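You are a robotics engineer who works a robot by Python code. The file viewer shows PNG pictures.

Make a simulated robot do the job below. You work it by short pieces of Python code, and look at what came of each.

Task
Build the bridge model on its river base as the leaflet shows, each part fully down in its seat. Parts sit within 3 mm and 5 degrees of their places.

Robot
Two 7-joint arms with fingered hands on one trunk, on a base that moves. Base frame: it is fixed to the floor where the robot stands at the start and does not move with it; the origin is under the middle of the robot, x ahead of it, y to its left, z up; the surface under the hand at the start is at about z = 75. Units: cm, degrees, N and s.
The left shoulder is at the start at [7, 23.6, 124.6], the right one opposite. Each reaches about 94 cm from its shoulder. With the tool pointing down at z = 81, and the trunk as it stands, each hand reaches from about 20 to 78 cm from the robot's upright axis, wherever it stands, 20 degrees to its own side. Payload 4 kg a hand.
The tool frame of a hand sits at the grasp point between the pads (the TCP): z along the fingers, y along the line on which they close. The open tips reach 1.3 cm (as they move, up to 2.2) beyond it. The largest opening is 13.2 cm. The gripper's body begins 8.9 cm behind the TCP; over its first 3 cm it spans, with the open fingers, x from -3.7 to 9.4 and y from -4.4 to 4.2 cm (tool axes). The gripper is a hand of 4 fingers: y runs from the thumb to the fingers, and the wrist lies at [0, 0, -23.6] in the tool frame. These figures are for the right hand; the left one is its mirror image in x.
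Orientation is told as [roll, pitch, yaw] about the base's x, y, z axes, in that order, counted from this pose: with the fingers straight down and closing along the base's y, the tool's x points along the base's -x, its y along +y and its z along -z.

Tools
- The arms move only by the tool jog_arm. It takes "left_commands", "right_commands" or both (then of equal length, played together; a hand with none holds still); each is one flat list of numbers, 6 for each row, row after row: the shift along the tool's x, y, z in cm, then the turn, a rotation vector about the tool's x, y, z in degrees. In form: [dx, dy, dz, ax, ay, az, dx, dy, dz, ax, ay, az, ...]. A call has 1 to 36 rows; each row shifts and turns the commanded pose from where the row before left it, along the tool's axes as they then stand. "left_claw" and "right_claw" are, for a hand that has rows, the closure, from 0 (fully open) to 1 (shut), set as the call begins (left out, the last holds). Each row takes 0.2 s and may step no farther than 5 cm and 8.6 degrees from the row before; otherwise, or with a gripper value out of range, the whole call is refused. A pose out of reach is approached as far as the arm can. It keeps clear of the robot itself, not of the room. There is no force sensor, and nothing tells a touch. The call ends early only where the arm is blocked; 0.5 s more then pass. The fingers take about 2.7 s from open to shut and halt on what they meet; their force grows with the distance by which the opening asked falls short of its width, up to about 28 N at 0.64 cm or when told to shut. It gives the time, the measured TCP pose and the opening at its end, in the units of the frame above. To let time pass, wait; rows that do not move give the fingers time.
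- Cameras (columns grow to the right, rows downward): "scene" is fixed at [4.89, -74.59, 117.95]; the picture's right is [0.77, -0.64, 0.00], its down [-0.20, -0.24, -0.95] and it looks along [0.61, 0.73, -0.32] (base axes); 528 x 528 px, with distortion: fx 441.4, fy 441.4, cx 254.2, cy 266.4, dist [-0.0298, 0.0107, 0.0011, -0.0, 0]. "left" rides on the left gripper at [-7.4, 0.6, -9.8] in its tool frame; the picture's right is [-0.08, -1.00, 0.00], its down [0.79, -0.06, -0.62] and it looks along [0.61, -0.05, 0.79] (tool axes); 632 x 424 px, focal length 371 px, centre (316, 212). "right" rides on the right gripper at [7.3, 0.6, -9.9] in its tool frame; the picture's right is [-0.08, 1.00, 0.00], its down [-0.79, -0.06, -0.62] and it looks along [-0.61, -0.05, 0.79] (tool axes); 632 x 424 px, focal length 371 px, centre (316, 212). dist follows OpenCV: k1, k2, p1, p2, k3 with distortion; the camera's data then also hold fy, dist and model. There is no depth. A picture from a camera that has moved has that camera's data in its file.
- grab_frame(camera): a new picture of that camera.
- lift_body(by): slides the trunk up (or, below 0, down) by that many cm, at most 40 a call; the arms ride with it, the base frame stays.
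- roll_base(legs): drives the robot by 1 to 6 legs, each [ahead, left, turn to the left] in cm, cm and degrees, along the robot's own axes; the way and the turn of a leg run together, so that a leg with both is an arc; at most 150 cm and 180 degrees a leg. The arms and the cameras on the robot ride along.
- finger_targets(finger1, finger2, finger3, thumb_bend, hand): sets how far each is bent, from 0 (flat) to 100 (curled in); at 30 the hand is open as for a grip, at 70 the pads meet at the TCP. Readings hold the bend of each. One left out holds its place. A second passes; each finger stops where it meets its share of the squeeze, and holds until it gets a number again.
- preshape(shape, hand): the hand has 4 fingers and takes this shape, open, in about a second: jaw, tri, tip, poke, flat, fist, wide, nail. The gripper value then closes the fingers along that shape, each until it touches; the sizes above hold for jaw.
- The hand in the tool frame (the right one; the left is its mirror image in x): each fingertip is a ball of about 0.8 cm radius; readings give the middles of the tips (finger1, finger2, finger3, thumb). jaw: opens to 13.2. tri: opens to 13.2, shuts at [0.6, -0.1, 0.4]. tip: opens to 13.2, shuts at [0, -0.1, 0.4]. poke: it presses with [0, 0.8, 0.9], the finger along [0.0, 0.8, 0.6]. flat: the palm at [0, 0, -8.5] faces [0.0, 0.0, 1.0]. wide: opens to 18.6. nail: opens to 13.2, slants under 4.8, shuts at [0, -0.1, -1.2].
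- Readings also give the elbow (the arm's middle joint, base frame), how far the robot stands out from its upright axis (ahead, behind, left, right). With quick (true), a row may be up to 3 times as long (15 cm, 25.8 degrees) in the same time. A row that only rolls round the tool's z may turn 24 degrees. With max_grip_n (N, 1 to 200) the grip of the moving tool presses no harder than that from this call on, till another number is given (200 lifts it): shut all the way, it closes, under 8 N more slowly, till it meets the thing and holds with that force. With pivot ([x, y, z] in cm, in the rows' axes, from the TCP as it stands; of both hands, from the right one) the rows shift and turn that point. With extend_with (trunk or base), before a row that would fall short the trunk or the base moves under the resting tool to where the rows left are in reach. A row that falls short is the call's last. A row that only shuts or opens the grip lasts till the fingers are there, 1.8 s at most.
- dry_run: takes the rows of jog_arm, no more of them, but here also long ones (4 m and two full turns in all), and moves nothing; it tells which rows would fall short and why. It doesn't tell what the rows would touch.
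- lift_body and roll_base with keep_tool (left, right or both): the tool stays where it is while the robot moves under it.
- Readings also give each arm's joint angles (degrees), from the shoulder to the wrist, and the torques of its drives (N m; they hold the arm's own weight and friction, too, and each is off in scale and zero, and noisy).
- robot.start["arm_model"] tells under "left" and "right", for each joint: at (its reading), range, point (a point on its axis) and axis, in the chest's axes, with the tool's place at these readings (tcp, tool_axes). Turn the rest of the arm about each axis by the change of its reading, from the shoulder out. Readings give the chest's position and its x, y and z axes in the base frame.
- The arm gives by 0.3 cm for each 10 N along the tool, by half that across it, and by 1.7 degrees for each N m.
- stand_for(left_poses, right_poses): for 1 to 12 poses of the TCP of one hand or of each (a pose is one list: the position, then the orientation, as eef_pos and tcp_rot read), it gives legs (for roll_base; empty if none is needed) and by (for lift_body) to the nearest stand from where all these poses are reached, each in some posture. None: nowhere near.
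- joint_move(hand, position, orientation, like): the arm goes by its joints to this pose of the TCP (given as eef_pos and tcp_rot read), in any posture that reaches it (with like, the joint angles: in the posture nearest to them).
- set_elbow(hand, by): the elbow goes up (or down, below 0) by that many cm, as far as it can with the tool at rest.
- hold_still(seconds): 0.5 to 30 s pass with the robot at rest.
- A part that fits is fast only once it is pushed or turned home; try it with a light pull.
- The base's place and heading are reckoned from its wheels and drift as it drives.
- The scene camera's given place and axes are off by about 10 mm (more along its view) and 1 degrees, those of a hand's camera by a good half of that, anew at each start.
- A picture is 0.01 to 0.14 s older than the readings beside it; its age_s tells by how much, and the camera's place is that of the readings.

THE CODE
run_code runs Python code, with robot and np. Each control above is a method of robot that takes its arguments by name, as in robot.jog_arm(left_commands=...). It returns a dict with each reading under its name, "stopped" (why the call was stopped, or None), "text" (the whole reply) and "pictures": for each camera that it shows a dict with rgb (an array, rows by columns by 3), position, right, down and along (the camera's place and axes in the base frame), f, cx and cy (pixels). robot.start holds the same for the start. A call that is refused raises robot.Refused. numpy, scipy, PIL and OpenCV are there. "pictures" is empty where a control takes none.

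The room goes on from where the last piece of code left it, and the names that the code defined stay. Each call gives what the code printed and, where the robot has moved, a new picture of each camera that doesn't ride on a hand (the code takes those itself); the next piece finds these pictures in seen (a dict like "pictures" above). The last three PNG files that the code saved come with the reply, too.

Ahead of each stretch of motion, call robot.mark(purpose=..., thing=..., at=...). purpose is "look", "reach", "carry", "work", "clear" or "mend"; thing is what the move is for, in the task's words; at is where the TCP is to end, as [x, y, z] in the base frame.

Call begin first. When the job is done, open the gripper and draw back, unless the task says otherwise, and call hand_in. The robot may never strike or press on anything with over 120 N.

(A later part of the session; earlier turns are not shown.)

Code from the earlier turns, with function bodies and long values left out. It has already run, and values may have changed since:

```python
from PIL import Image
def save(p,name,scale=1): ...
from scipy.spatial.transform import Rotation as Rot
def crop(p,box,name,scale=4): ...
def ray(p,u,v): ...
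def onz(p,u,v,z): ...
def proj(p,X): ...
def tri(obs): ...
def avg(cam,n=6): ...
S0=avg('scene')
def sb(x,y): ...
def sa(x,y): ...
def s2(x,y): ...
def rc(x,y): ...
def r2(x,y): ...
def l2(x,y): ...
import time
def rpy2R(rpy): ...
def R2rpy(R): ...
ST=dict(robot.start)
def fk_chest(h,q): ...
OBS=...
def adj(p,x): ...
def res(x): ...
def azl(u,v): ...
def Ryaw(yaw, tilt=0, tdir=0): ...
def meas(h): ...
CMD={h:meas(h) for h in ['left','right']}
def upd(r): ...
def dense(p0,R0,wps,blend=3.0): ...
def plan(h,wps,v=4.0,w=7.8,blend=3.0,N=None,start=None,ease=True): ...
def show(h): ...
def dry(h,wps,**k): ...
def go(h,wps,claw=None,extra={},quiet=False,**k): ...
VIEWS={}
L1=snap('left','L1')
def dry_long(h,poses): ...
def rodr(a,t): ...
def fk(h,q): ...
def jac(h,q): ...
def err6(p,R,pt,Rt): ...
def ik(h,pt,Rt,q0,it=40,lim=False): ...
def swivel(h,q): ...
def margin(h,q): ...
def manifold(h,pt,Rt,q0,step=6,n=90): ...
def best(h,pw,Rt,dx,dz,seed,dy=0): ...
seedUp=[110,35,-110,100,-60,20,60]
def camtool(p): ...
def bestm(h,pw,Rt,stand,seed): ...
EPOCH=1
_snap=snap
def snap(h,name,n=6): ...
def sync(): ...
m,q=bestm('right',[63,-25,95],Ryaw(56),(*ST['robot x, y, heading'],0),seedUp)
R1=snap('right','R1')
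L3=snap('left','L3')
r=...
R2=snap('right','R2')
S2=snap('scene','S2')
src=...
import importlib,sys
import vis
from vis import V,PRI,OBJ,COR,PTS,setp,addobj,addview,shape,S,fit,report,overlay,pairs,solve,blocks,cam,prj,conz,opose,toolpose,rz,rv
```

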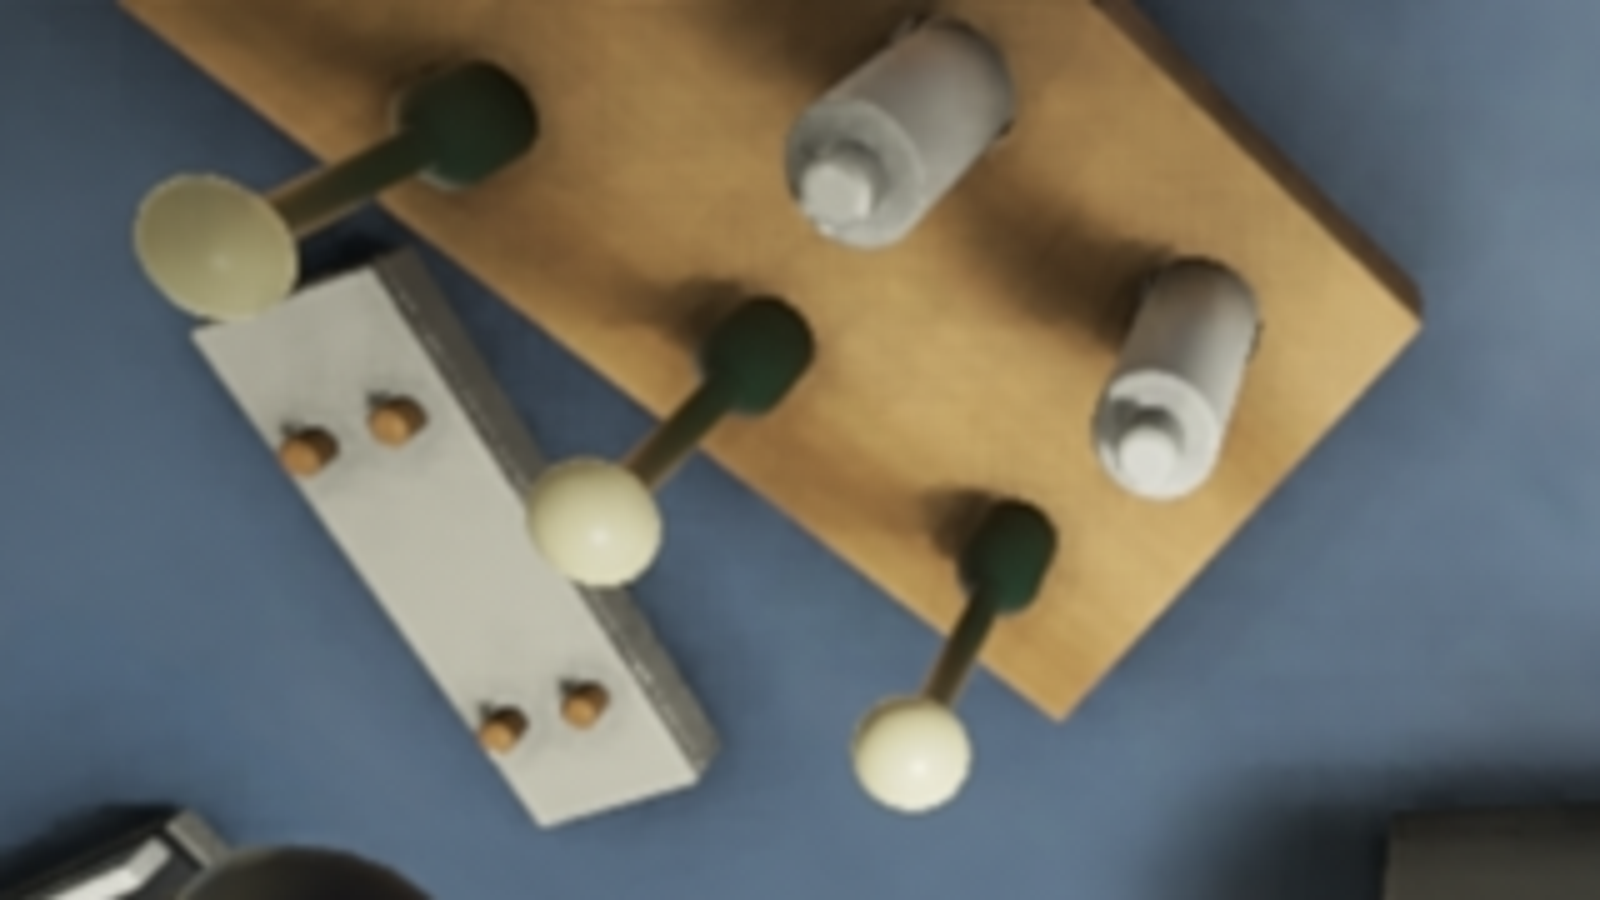

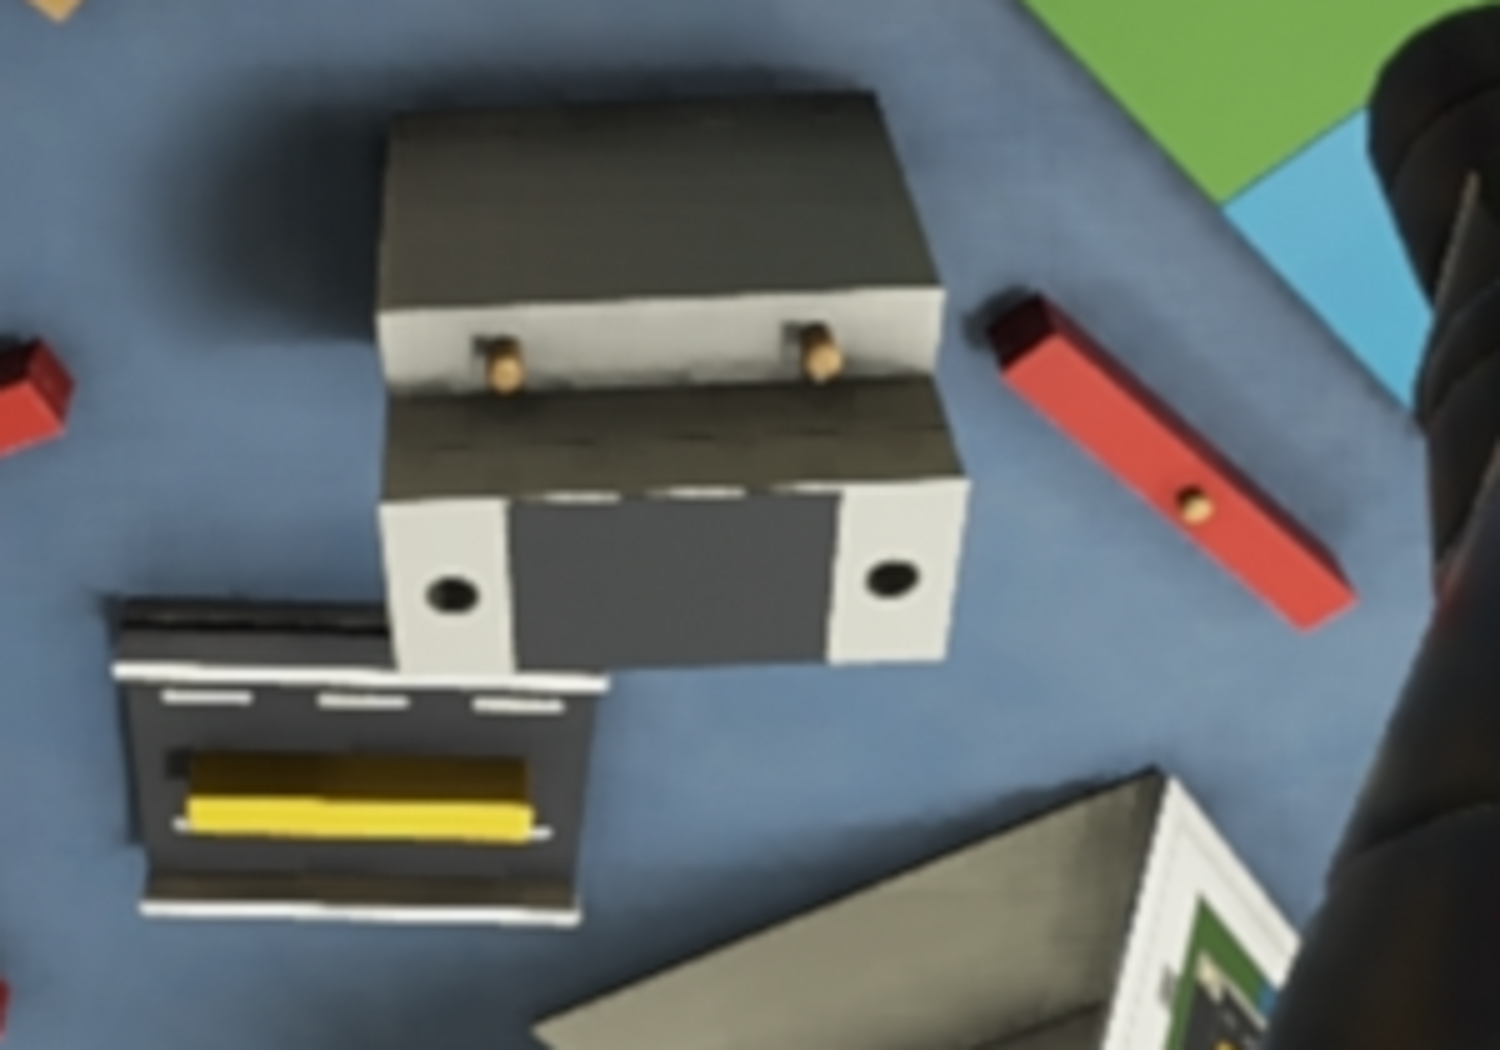

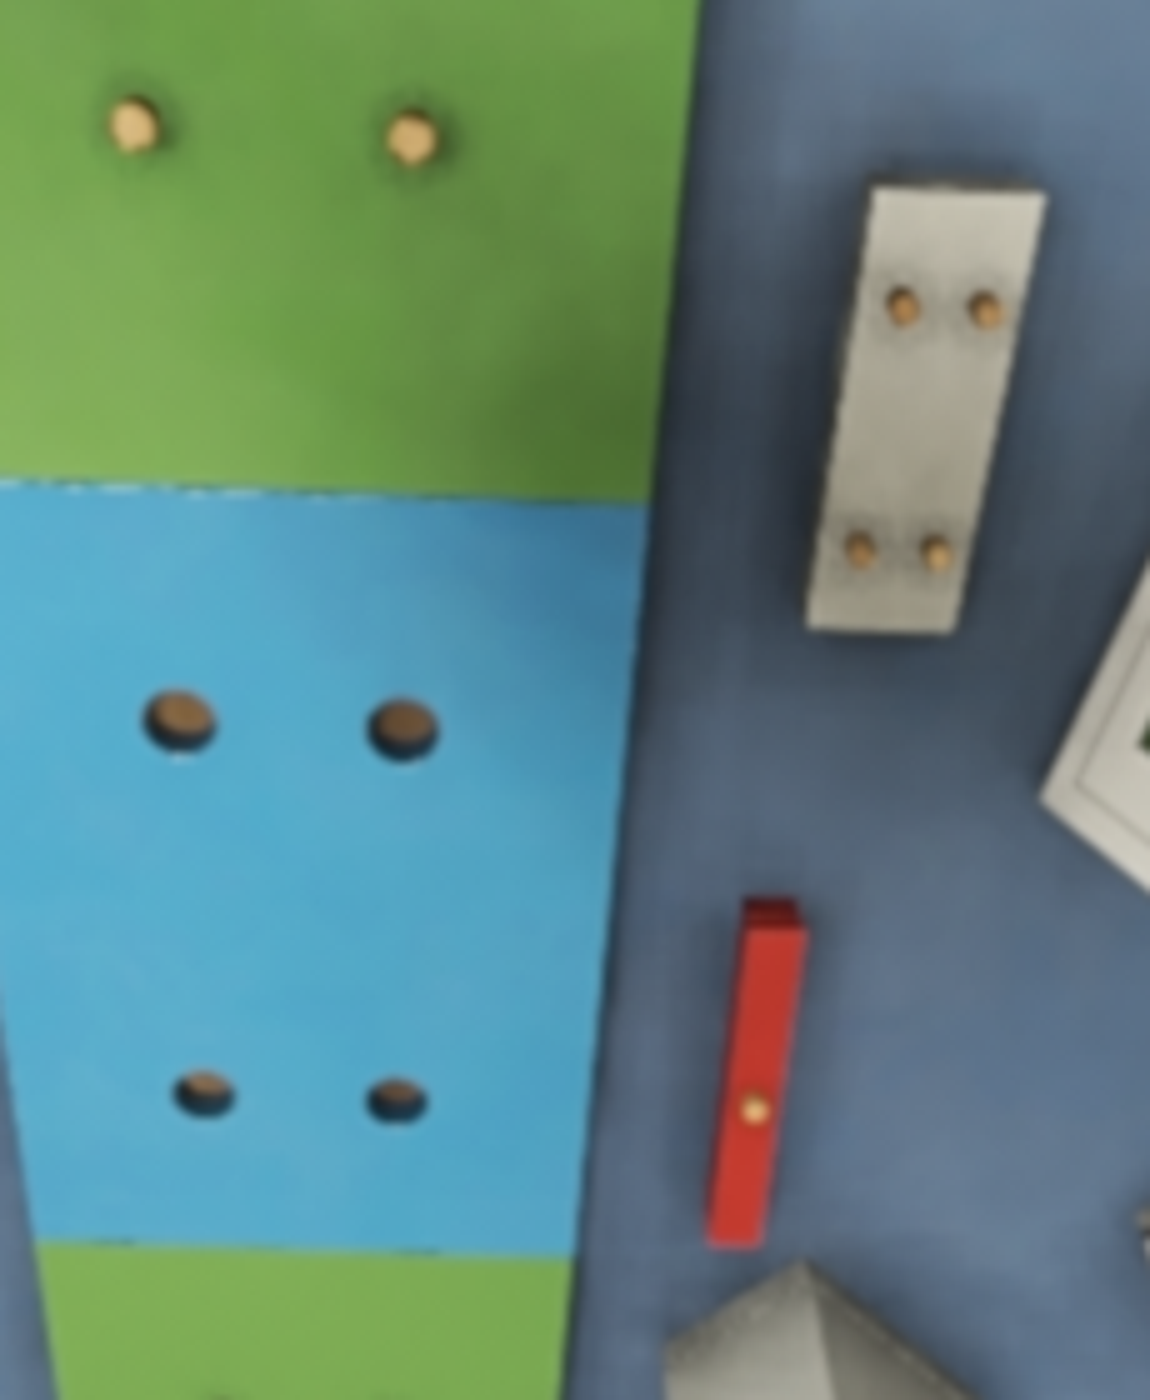

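```python
def campose2tcp(p):
    c,Rc=vis.NOM[p['cam']]; Rw=Rot.from_matrix(np.array([p['right'],p['down'],p['along']]).T).as_matrix(); R=Rw@Rc.T
    return p['position']-R@c,R
def fuse(p):
    if p['cam']=='scene' or 'tcp_read' in p: return
    p['tcp_read']=p['tcp']; p['tcp_cam']=campose2tcp(p)
    p['tcp']=((p['tcp_read'][0]+p['tcp_cam'][0])/2,Rot.from_matrix(np.array([p['tcp_read'][1],p['tcp_cam'][1]])).mean().as_matrix())
for p in VIEWS.values(): fuse(p)
shape('base',L=22.2,W=7.5,H=2.0,riv=10.9,hx=5.43,hy=2.45,hr=0.85,px=17.7,py=2.45,pr=0.42,ph=0.7)
shape('abut',D=2.6,W=4.5,H=8.9,Hl=6.3,xs=1.0,hx=-0.8,hy=3.45,hr=.42,rd=2.55,px=1.85,py=2.5,pr=.3,ph=.5)
shape('cap',a=1.6,b=4.5,h=1.2,px=.8,py=2.5,pr=.3,ph=.5)
shape('girder',a=5.3,b=.7,h=1.3,pr=.28,ph=.4)
shape('deck',a=5.3,b=4.5,h=1.0,rw=.4,rh=2.2,ma=3.7,mb=.55,mh=2.4)
shape('col',r=.78,h=4.8,sr=.4,sh=.7)
shape('lamp',fr=.55,fh=1.6,sr=.22,gz=6.8,gr=.7)
shape('rack',a=9.4,b=4.3,h=1.8)
ALL=['R0','R1','R2','L0','L1','S0']
addobj('base','base',[50.2,2.6,0,97.2,0,0],ALL)
addobj('abA','abut',[50,-31,0,10,0,0],['R0','L1','S0'])
addobj('abB','abut',[68.6,-12.4,0,-125,0,0],['R0','R1','R2','L1','S0'])
addobj('capL','cap',[61,17,0,-2,0,0],['L1','L2','S0']);addobj('capR','cap',[79,-32,0,-15,0,0],['R0','R1','R2','L1','S0'])
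addobj('g1','girder',[59.4,-32.6,0,105,0,0],['R0','R1','L1','S0']);addobj('g2','girder',[85,-18.2,0,-15,0,0],['R0','R1','R2','S0'])
addobj('g3','girder',[97,-7.5,0,75,0,0],['R0','R1','R2','S0']);addobj('g4','girder',[97,21,0,85,0,0],['R2','S0']);addobj('g5','girder',[62.5,0,0,92,0,0],['R1','R2','L1','S0'])
addobj('dR','deck',[95,-28,0,-5,0,0],['R0','R1','S0']);addobj('dM','deck',[82,-4,0,140,0,0],['R1','R2','S0']);addobj('dL','deck',[50,41,0,80,0,0],['L0','S0'])
addobj('rack','rack',[69.5,-32,0,98,0,0],['R0','R1','R2','L1','S0'])
for i,(c,l) in enumerate([((66.17,-26.06),(71.04,-25.38)),((66.77,-30.38),(71.58,-29.75)),((67.47,-34.71),(72.09,-34.12)),((68.04,-39.05),(72.67,-38.47))]):
    addobj('c%d'%(i+1),'col',[*c,1.8,0,0,0],['R0','R1','R2','S0'],fix=[5,5,1e-3,1e-3,1.5,1.5]); addobj('l%d'%(i+1),'lamp',[*l,1.8,0,0,0],['R0','R1','R2','S0'],fix=[5,5,1e-3,1e-3,1.5,1.5])
PTS.clear()
def pt(vn,n,expr,u,v,sc=2,org=(0,0)):
    code=compile(expr,'e','eval'); PTS.append((vn,n,lambda s,code=code:eval(code,{},s),np.array([org[0]+(u+.5)/sc-.5,org[1]+(v+.5)/sc-.5])))
def pts(vn,n,L,sc=2,org=(0,0)):
    for e,u,v in L: pt(vn,n,e,u,v,sc,org)
pts('L1','base',[('px,py,H+ph',494,70),('px,-py,H+ph',604,74),('hx,hy,H',512,308),('hx,-hy,H',601,311),('-hx,hy,H',522,457),('-hx,-hy,H',598,460),('-px,py,H+ph',529,589),('-px,-py,H+ph',596,591),('riv,W,H',411,210),('riv,-W,H',698,221),('-riv,W,H',456,517),('-riv,-W,H',668,523),('-L,W,H',470,619),('-L,-W,H',659,623)])
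pts('L0','base',[('px,py,H+ph',549,205),('px,-py,H+ph',537,105),('hx,hy,H',786,188),('hx,-hy,H',794,88),('-hx,hy,H',997,179),('-hx,-hy,H',1024,77),('-px,py,H+ph',1250,172),('L,W,H',484,287),('-riv,W,H',1078,263),('riv,W,H',683,279)])
pts('R0','base',[('-px,py,H+ph',895,163),('-px,-py,H+ph',894,254),('-hx,hy,H',1153,105),('-L,W,H',794,72),('-L,-W,H',816,338),('-riv,W,H',1046,19)])
pts('R1','base',[('-L,-W,H',677,41),('-riv,-W,H',930,17)])
pts('R2','base',[('-px,py,H+ph',1072,84),('-px,-py,H+ph',945,185),('-L,-W,H',766,190),('-riv,-W,H',929,362)])
pts('S0','base',[('-px,py,H+ph',456,678),('-px,-py,H+ph',492,660),('px,py,H+ph',248,581),('px,-py,H+ph',284,571),('hx,hy,H',310,615),('hx,-hy,H',346,602),('-hx,hy,H',372,645),('-hx,-hy,H',408,630),('L,W,H',194,591),('-L,W,H',452,720)])
pts('L1','capL',[('-a,b,h',789,95),('a,b,h',857,97),('a,-b,h',822,272),('-a,-b,h',764,270),('-px,py,h+ph',801,143),('px,py,h+ph',834,144),('-px,-py,h+ph',784,240),('px,-py,h+ph',814,241)])
pts('L2','capL',[('a,-b,h',328,51),('a,b,h',588,73),('px,-py,h+ph',376,42),('px,py,h+ph',526,55)],2.5)
pts('L1','g5',[('a,b,h',739,391),('a,-b,h',762,391),('-a,-b,h',744,518),('-a,b,h',724,518),('0,0,h+ph',742,464)])
pts('R1','g5',[('0,0,h+ph',1038,106),('-a,b,h',919,103),('a,b,h',1152,76),('a,-b,h',1148,105),('-a,-b,h',920,132)])
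pts('R2','g5',[('0,0,h+ph',918,483),('a,-b,h',962,531),('a,b,h',982,519)])
pts('R1','rack',[('-a,b,h',203,144),('a,b,h',559,109),('a,-b,h',581,278),('-a,-b,h',277,302)])
pts('R2','rack',[('a,b,h',608,129),('a,-b,h',465,288)])
pts('R0','rack',[('-a,b,h',62,752),('a,b,h',602,658),('a,-b,h',637,866),('-a,-b,h',146,941)],4,(210,30))
pts('S0','rack',[('a,b,h',431,584),('-a,b,h',948,790),('-a,-b,h',1078,672),('-a,b,0',945,838)],6,(240,240))
for i in range(4):
    pt('R1','c%d'%(i+1),'0,0,h+sh',*[(502,198),(407,207),(313,215),(220,223)][i]); pt('R1','l%d'%(i+1),'0,0,gz',*[(515,307),(424,314),(334,321),(246,328)][i])
    for n,k,e in [('c%d'%(i+1),'col%d'%(i+1),'0,0,h+sh'),('l%d'%(i+1),'lamp%d'%(i+1),'0,0,gz')]:
        for p,u,v in OBS[k]: pt(p['name'],n,e,u,v,1)
for n,e,u,v in [('c1','0,0,h+sh',1148,455),('c2','0,0,h+sh',835,193),('l1','0,0,gz',911,754),('l2','0,0,gz',595,521),('l3','0,0,gz',216,246),('c1','0,0,h',1157,435),('c2','0,0,h',855,175),
   ('capR','a,-b,h',191,332),('capR','-a,-b,h',375,266),('capR','-a,b,h',697,778),('capR','a,b,h',545,829),('capR','-a,b,0',722,745),('capR','px,-py,h+ph',303,456),('capR','-px,-py,h+ph',393,424),('capR','px,py,h+ph',498,736),('capR','-px,py,h+ph',579,709)]: pt('R2',n,e,u,v,5,(20,0))
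pts('R1','capR',[('a,-b,h',376,349),('a,b,h',517,400),('-a,b,h',534,361)])
for n,k in [('g1','g1'),('g2','g2'),('g3','g3')]:
    for p,u,v in OBS[k]: pt(p['name'],n,'0,0,h+ph',u,v,1)
pts('R0','g1',[('-a,b,h',138,592),('-a,-b,h',158,626),('a,-b,h',483,514),('a,b,h',470,477)],4,(210,30))
pts('R1','g2',[('0,0,h+ph',648,444),('a,b,h',634,498),('a,-b,h',615,494)]);pts('R2','g2',[('0,0,h+ph',367,481),('a,b,h',293,513),('a,-b,h',279,497),('-a,b,h',466,453)])
pts('R1','g3',[('0,0,h+ph',779,568),('a,-b,h',843,580),('-a,-b,h',708,559)]);pts('R2','g3',[('0,0,h+ph',380,661),('a,-b,h',425,700),('a,b,h',442,691)])
pts('R2','g4',[('0,0,h+ph',653,815),('a,-b,h',686,837),('a,b,h',699,831)]);pts('S0','g4',[('0,0,h+ph',224,90),('-a,-b,h',308,118)],6,(240,240))
pts('R2','abB',[('xs,W,H',380,505),('xs,-W,H',969,478),('-D,-W,H',946,658),('-D,W,H',400,673),('D,W,Hl',378,313),('D,-W,Hl',944,288),('D,-W,0',876,91),('D,W,0',394,115),('hx,hy,H',452,595),('hx,-hy,H',892,579),('px,py,Hl+ph',507,375),('px,-py,Hl+ph',823,361),('-D,rd,H',515,672),('-D,-rd,H',829,662)],5,(220,140))
pts('R1','abB',[('hx,-hy,H',877,221),('hx,hy,H',764,331),('xs,-W,H',862,175),('-D,-W,H',922,229),('-D,W,H',779,364),('xs,W,H',718,319),('D,W,Hl',688,277),('px,-py,Hl+ph',804,181),('px,py,Hl+ph',729,262),('D,-W,0',799,95)])
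pts('R0','abB',[('px,-py,Hl+ph',1019,772),('px,py,Hl+ph',899,880),('hx,hy,H',966,984),('D,-W,0',980,586)],4,(210,30))
pts('S0','abB',[('px,-py,Hl+ph',218,322),('px,py,Hl+ph',359,318),('hx,hy,H',374,237),('hx,-hy,H',181,242)],6,(240,240))
pts('L1','abB',[('hx,-hy,H',767,643),('hx,hy,H',830,688)])
pts('R0','abA',[('hx,hy,H',446,292),('hx,-hy,H',139,367),('-D,-W,H',66,299),('-D,W,H',472,196),('-D,W,0',464,83),('xs,-W,H',130,456),('D,W,Hl',521,383)],4,(210,30))
pts('S0','abA',[('hx,hy,H',161,565),('hx,-hy,H',376,649),('-D,-W,0',356,992)],6,(240,240))
pts('L1','abA',[('hx,hy,H',492,760)])
pts('R1','dM',[('a,b-rw/2,rh',899,327),('-a,b-rw/2,rh',760,432),('-a,-b+rw/2,rh',843,498),('ma,0,mh',924,390),('-ma,0,mh',818,460)])
pts('R2','dM',[('-a,b-rw/2,rh',113,670),('a,b-rw/2,rh',609,685),('-a,-b+rw/2,rh',141,908),('a,-b+rw/2,rh',580,917),('-ma,0,mh',188,814),('ma,0,mh',531,822)],5,(220,140))
pts('R1','dR',[('-a,-b+rw/2,rh',459,467),('a,-b+rw/2,rh',437,574),('a,b-rw/2,rh',547,596),('-a,b-rw/2,rh',582,494),('ma,0,mh',495,579),('-ma,0,mh',517,505)])
pts('R0','dR',[('a,-b+rw/2,rh',392,1291),('a,b-rw/2,rh',576,1310),('ma,0,mh',490,1295)],4,(210,30))
pts('L0','dL',[('a,b-rw/2,rh',14,120),('-a,b-rw/2,rh',244,154),('ma,0,mh',8,28),('-ma,0,mh',190,59)])
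FREE=lambda:[k for k in V if k not in ('v_L3',)]
solve(blocks([],True),FREE(),8)
for f,k,w,c,t in blocks([],True):
    r=f()
    if np.abs(r).max()>1.6: print(t,r)
def dump(pre):
    for k in V:
        if k.startswith(pre): print(k,dict(zip(vis.SH[k[2:]],V[k].round(2).tolist())) if k.startswith('s_') else V[k],'' if k.startswith('s_') else '+-%s'%vis.COV.get(k))
dump(('he','ep','zt','s_','o_'))
```

```text
('R0', 'base', 'pt') [0.53 2.  ]
('R1', 'g5', 'pt') [1.61 0.29]
('R1', 'g5', 'pt') [-1.61 -0.13]
('L1', 'abA', 'pt') [-1.82 -0.  ]
('R1', 'dR', 'pt') [-0.06  2.11]
('R1', 'dR', 'pt') [0.09 2.42]
he_left [-0.15 -0.06 -1.02 -0.13 -0.07 -0.04  0.  ] +-[0.12 0.14 0.27 0.19 0.18 0.17 0.  ]
he_right [-0.59  0.72  0.23  0.26  0.31  0.24  0.  ] +-[0.12 0.12 0.27 0.12 0.13 0.19 0.  ]
he_scene [ 0.59 -1.   -0.87 -0.47 -0.14 -0.12  0.  ] +-[0.37 0.29 0.35 0.13 0.17 0.22 0.  ]
ep0 [0.13 0.   0.03] +-[0.1  0.1  0.14]
zt [74.69] +-[0.29]
s_base {'L': 22.45, 'W': 7.43, 'H': 1.58, 'riv': 11.01, 'hx': 5.49, 'hy': 2.48, 'hr': 0.85, 'px': 17.97, 'py': 2.5, 'pr': 0.42, 'ph': 0.63} 
s_abut {'D': 2.75, 'W': 4.47, 'H': 8.89, 'Hl': 6.2, 'xs': 1.13, 'hx': -0.91, 'hy': 3.5, 'hr': 0.42, 'rd': 2.58, 'px': 2.0, 'py': 2.49, 'pr': 0.3, 'ph': 0.69} 
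s_cap {'a': 1.6, 'b': 4.49, 'h': 1.27, 'px': 0.8, 'py': 2.49, 'pr': 0.3, 'ph': 0.58} 
s_girder {'a': 5.41, 'b': 0.67, 'h': 1.32, 'pr': 0.28, 'ph': 0.44} 
s_deck {'a': 5.43, 'b': 4.51, 'h': 1.0, 'rw': 0.39, 'rh': 2.11, 'ma': 3.97, 'mb': 0.55, 'mh': 2.62} 
s_col {'r': 0.78, 'h': 4.82, 'sr': 0.4, 'sh': 0.72} 
s_lamp {'fr': 0.55, 'fh': 1.6, 'sr': 0.22, 'gz': 7.01, 'gr': 0.7} 
s_rack {'a': 9.01, 'b': 4.52, 'h': 1.59} 
o_base [50.61  2.95  0.   97.37  0.    0.  ] +-[0.1  0.09 0.   0.2  0.01 0.01]
o_abA [ 50.5  -31.14   0.     9.25   0.     0.  ] +-[0.13 0.12 0.   0.41 0.01 0.01]
o_abB [  68.53  -12.38    0.   -125.69    0.      0.  ] +-[0.1  0.1  0.   0.29 0.01 0.01]
o_capL [61.65 17.25  0.    7.73  0.    0.  ] +-[0.14 0.1  0.   0.41 0.01 0.01]
o_capR [ 78.91 -30.66   0.   -21.99   0.     0.  ] +-[0.16 0.14 0.   0.4  0.01 0.01]
o_g1 [ 59.74 -32.75   0.   106.75   0.     0.  ] +-[0.14 0.13 0.   0.61 0.01 0.01]
o_g2 [ 84.96 -18.4    0.   -15.37   0.     0.  ] +-[0.15 0.13 0.   0.58 0.01 0.01]
o_g3 [96.73 -7.84  0.   79.84  0.    0.  ] +-[0.21 0.16 0.   0.95 0.01 0.01]
o_g4 [96.12 19.96  0.   90.74  0.    0.  ] +-[0.28 0.28 0.   1.66 0.01 0.01]
o_g5 [63.01 -0.7   0.   99.13  0.    0.  ] +-[0.1  0.09 0.   0.35 0.01 0.01]
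o_dR [ 93.99 -28.36   0.   -14.68   0.     0.  ] +-[0.25 0.18 0.   0.51 0.01 0.01]
o_dM [ 82.2   -4.56   0.   139.09   0.     0.  ] +-[0.17 0.15 0.   0.42 0.01 0.01]
o_dL [51.94 40.99  0.   85.65  0.    0.  ] +-[0.2  0.19 0.   0.47 0.01 0.01]
o_rack [ 69.81 -32.35   0.    97.53   0.     0.  ] +-[0.13 0.13 0.   0.26 0.01 0.01]
o_c1 [ 66.6  -26.09   1.8    0.     0.05  -0.07] +-[0.18 0.17 0.   0.   1.44 1.46]
o_l1 [ 71.19 -25.5    1.8    0.     0.     0.  ] +-[0.22 0.22 0.   0.   1.5  1.5 ]
o_c2 [ 67.19 -30.45   1.8    0.    -0.07   0.09] +-[0.18 0.18 0.   0.   1.41 1.46]
o_l2 [ 71.72 -29.87   1.8    0.     0.     0.  ] +-[0.23 0.22 0.   0.   1.5  1.5 ]
o_c3 [ 67.7  -34.78   1.8    0.     0.     0.  ] +-[0.2 0.2 0.  0.  1.5 1.5]
o_l3 [ 72.29 -34.24   1.8    0.     0.     0.  ] +-[0.23 0.23 0.   0.   1.5  1.5 ]
o_c4 [ 68.26 -39.14   1.8    0.     0.     0.  ] +-[0.21 0.21 0.   0.   1.5  1.5 ]
o_l4 [ 72.89 -38.58   1.8    0.     0.     0.  ] +-[0.24 0.24 0.   0.   1.5  1.5 ]
at 17 s; pictures: none, as the robot has not moved
```

```python
for i in range(1,5):
    for n in 'cl':
        V['o_%s%d'%(n,i)][2]=1.6; PRI['o_%s%d'%(n,i)][0][2]=1.6
V['s_col'][1]+=.2;V['s_lamp'][3]+=.2
for k in V:
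    if k.startswith('s_'): PRI[k]=(V[k].copy(),PRI[k][1])
t0=time.time()
fit(pairs(),FREE(),rs=(2.5,2,1.5),pts=True); fit(pairs(),FREE(),rs=(1.5,1.5),pts=False)
print(time.time()-t0)
dump(('he','ep','zt','s_','o_','v_'));report(pairs())
overlay('R2','a.png',(20,0,520,420),3);overlay('R1','b.png',(80,0,600,320),3);overlay('L1','c.png',(170,0,470,400),3.5)
```

```text
16.289654970169067
he_left [-0.22 -0.06 -1.02 -0.16  0.06 -0.12  0.  ] +-[0.07 0.06 0.24 0.08 0.1  0.13 0.  ]
he_right [-0.51  0.65  0.14  0.11  0.21  0.17  0.  ] +-[0.09 0.09 0.25 0.07 0.07 0.15 0.  ]
he_scene [ 0.67 -1.12 -0.9  -0.41 -0.24 -0.03  0.  ] +-[0.24 0.23 0.25 0.03 0.04 0.16 0.  ]
ep0 [ 0.09 -0.05  0.02] +-[0.08 0.07 0.12]
zt [74.75] +-[0.26]
v_R0 [-0.   -0.   -0.   -0.01  0.04  0.01] +-[0.05 0.05 0.03 0.07 0.06 0.1 ]
v_L0 [-0.01  0.02  0.01  0.04  0.03  0.01] +-[0.05 0.05 0.04 0.08 0.09 0.08]
v_L1 [ 0.03 -0.   -0.    0.01 -0.05  0.  ] +-[0.04 0.04 0.04 0.09 0.08 0.08]
v_L2 [-0.02 -0.01 -0.   -0.02  0.03 -0.02] +-[0.05 0.05 0.05 0.09 0.1  0.1 ]
v_R1 [ 0.01 -0.   -0.03 -0.04 -0.01  0.02] +-[0.05 0.05 0.03 0.07 0.06 0.07]
v_L3 [0. 0. 0. 0. 0. 0.] +-None
v_R2 [-0.01  0.01  0.04  0.05  0.02 -0.03] +-[0.05 0.05 0.03 0.07 0.07 0.07]
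s_base {'L': 22.47, 'W': 7.48, 'H': 1.67, 'riv': 10.96, 'hx': 5.49, 'hy': 2.49, 'hr': 0.79, 'px': 17.94, 'py': 2.51, 'pr': 0.41, 'ph': 0.63} 
s_abut {'D': 2.81, 'W': 4.49, 'H': 8.96, 'Hl': 6.26, 'xs': 1.17, 'hx': -0.9, 'hy': 3.5, 'hr': 0.4, 'rd': 2.57, 'px': 1.98, 'py': 2.49, 'pr': 0.3, 'ph': 0.69} 
s_cap {'a': 1.62, 'b': 4.51, 'h': 1.26, 'px': 0.83, 'py': 2.5, 'pr': 0.29, 'ph': 0.58} 
s_girder {'a': 5.38, 'b': 0.71, 'h': 1.43, 'pr': 0.28, 'ph': 0.44} 
s_deck {'a': 5.4, 'b': 4.53, 'h': 1.06, 'rw': 0.49, 'rh': 2.05, 'ma': 3.99, 'mb': 0.61, 'mh': 2.54} 
s_col {'r': 0.8, 'h': 5.0, 'sr': 0.27, 'sh': 0.72} 
s_lamp {'fr': 0.61, 'fh': 1.6, 'sr': 0.21, 'gz': 7.22, 'gr': 0.72} 
s_rack {'a': 9.02, 'b': 4.53, 'h': 1.75} 
o_base [50.57  2.94  0.   97.33  0.    0.  ] +-[0.08 0.07 0.   0.16 0.01 0.01]
o_abA [ 50.43 -31.19   0.     9.36   0.     0.  ] +-[0.1  0.1  0.   0.2  0.01 0.01]
o_abB [  68.53  -12.39    0.   -125.58    0.      0.  ] +-[0.08 0.08 0.   0.18 0.01 0.01]
o_capL [61.63 17.18  0.    7.56  0.    0.  ] +-[0.11 0.07 0.   0.28 0.01 0.01]
o_capR [ 78.94 -30.68   0.   -21.77   0.     0.  ] +-[0.11 0.11 0.   0.24 0.01 0.01]
o_g1 [ 59.63 -32.87   0.   106.41   0.     0.  ] +-[0.1  0.1  0.   0.23 0.01 0.01]
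o_g2 [ 84.87 -18.45   0.   -14.58   0.     0.  ] +-[0.11 0.11 0.   0.22 0.01 0.01]
o_g3 [96.63 -7.88  0.   78.02  0.    0.  ] +-[0.13 0.13 0.   0.28 0.01 0.01]
o_g4 [96.23 20.1   0.   92.1   0.    0.  ] +-[0.19 0.16 0.   1.72 0.01 0.01]
o_g5 [62.97 -0.66  0.   98.85  0.    0.  ] +-[0.08 0.07 0.   0.2  0.01 0.01]
o_dR [ 94.25 -28.38   0.   -15.07   0.     0.  ] +-[0.13 0.14 0.   0.22 0.01 0.01]
o_dM [ 82.33  -4.42   0.   138.84   0.     0.  ] +-[0.1  0.1  0.   0.22 0.01 0.01]
o_dL [51.72 40.99  0.   85.41  0.    0.  ] +-[0.16 0.11 0.   0.24 0.01 0.01]
o_rack [ 69.76 -32.37   0.    97.37   0.     0.  ] +-[0.11 0.1  0.   0.18 0.01 0.01]
o_c1 [ 66.59 -26.16   1.6    0.    -0.57   0.49] +-[0.09 0.09 0.   0.   0.21 0.29]
o_l1 [ 71.26 -25.53   1.6    0.    -0.01  -0.47] +-[0.1  0.09 0.   0.   0.16 0.25]
o_c2 [ 67.14 -30.51   1.6    0.    -0.51   0.57] +-[0.1  0.1  0.   0.   0.21 0.34]
o_l2 [ 71.82 -29.91   1.6    0.    -0.1   -0.6 ] +-[0.1  0.1  0.   0.   0.15 0.25]
o_c3 [ 67.73 -34.87   1.6    0.    -0.68   0.29] +-[0.11 0.11 0.   0.   0.41 0.49]
o_l3 [ 72.38 -34.29   1.6    0.    -0.25  -0.56] +-[0.11 0.11 0.   0.   0.16 0.24]
o_c4 [ 68.31 -39.22   1.6    0.    -0.21   0.33] +-[0.12 0.12 0.   0.   0.48 0.51]
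o_l4 [ 72.96 -38.68   1.6    0.    -0.65  -0.7 ] +-[0.12 0.12 0.   0.   0.26 0.32]
R0 base 140/0.10; abA 297/0.18; abB 142/0.18; capR 67/0.15; g1 120/0.08; g2 56/0.13; g3 16/0.08; dR 165/0.22; rack 138/0.13; c1 51/0.25; l1 42/0.15; c2 49/0.22; l2 48/0.16; c3 50/0.23; l3 49/0.23; c4 45/0.29; l4 54/0.18
R1 base 28/0.17; abB 285/0.12; capR 95/0.08; g1 38/0.13; g2 71/0.18; g3 91/0.08; g5 158/0.11; dR 214/0.16; dM 359/0.17; rack 171/0.08; c1 59/0.23; l1 57/0.15; c2 64/0.19; l2 59/0.15; c3 66/0.38; l3 62/0.17; c4 68/0.46; l4 64/0.15
R2 base 78/0.07; abB 319/0.19; capR 160/0.12; g2 130/0.15; g3 100/0.08; g4 3/0.08; g5 81/0.13; dM 292/0.16; rack 108/0.05; c1 88/0.15; l1 83/0.20; c2 92/0.27; l2 89/0.16; l3 109/0.27
L0 base 344/0.15; dL 295/0.22
L1 base 339/0.16; abA 121/0.19; abB 192/0.28; capL 98/0.07; capR 45/0.24; g1 49/0.27; g5 80/0.32; rack 59/0.27
S0 base 228/0.11; abA 170/0.14; abB 130/0.17; capL 32/0.19; capR 24/0.11; g1 51/0.17; g2 43/0.32; g3 40/0.25; g4 32/0.28; g5 45/0.18; dR 132/0.27; dM 54/0.41; dL 92/0.29; rack 71/0.13; c1 28/0.15; l1 27/0.22; c2 30/0.18; l2 36/0.17; c3 28/0.15; l3 37/0.19; c4 33/0.16; l4 39/0.23
L2 capL 64/0.05
at 17 s; pictures: a.png, b.png, c.png
```

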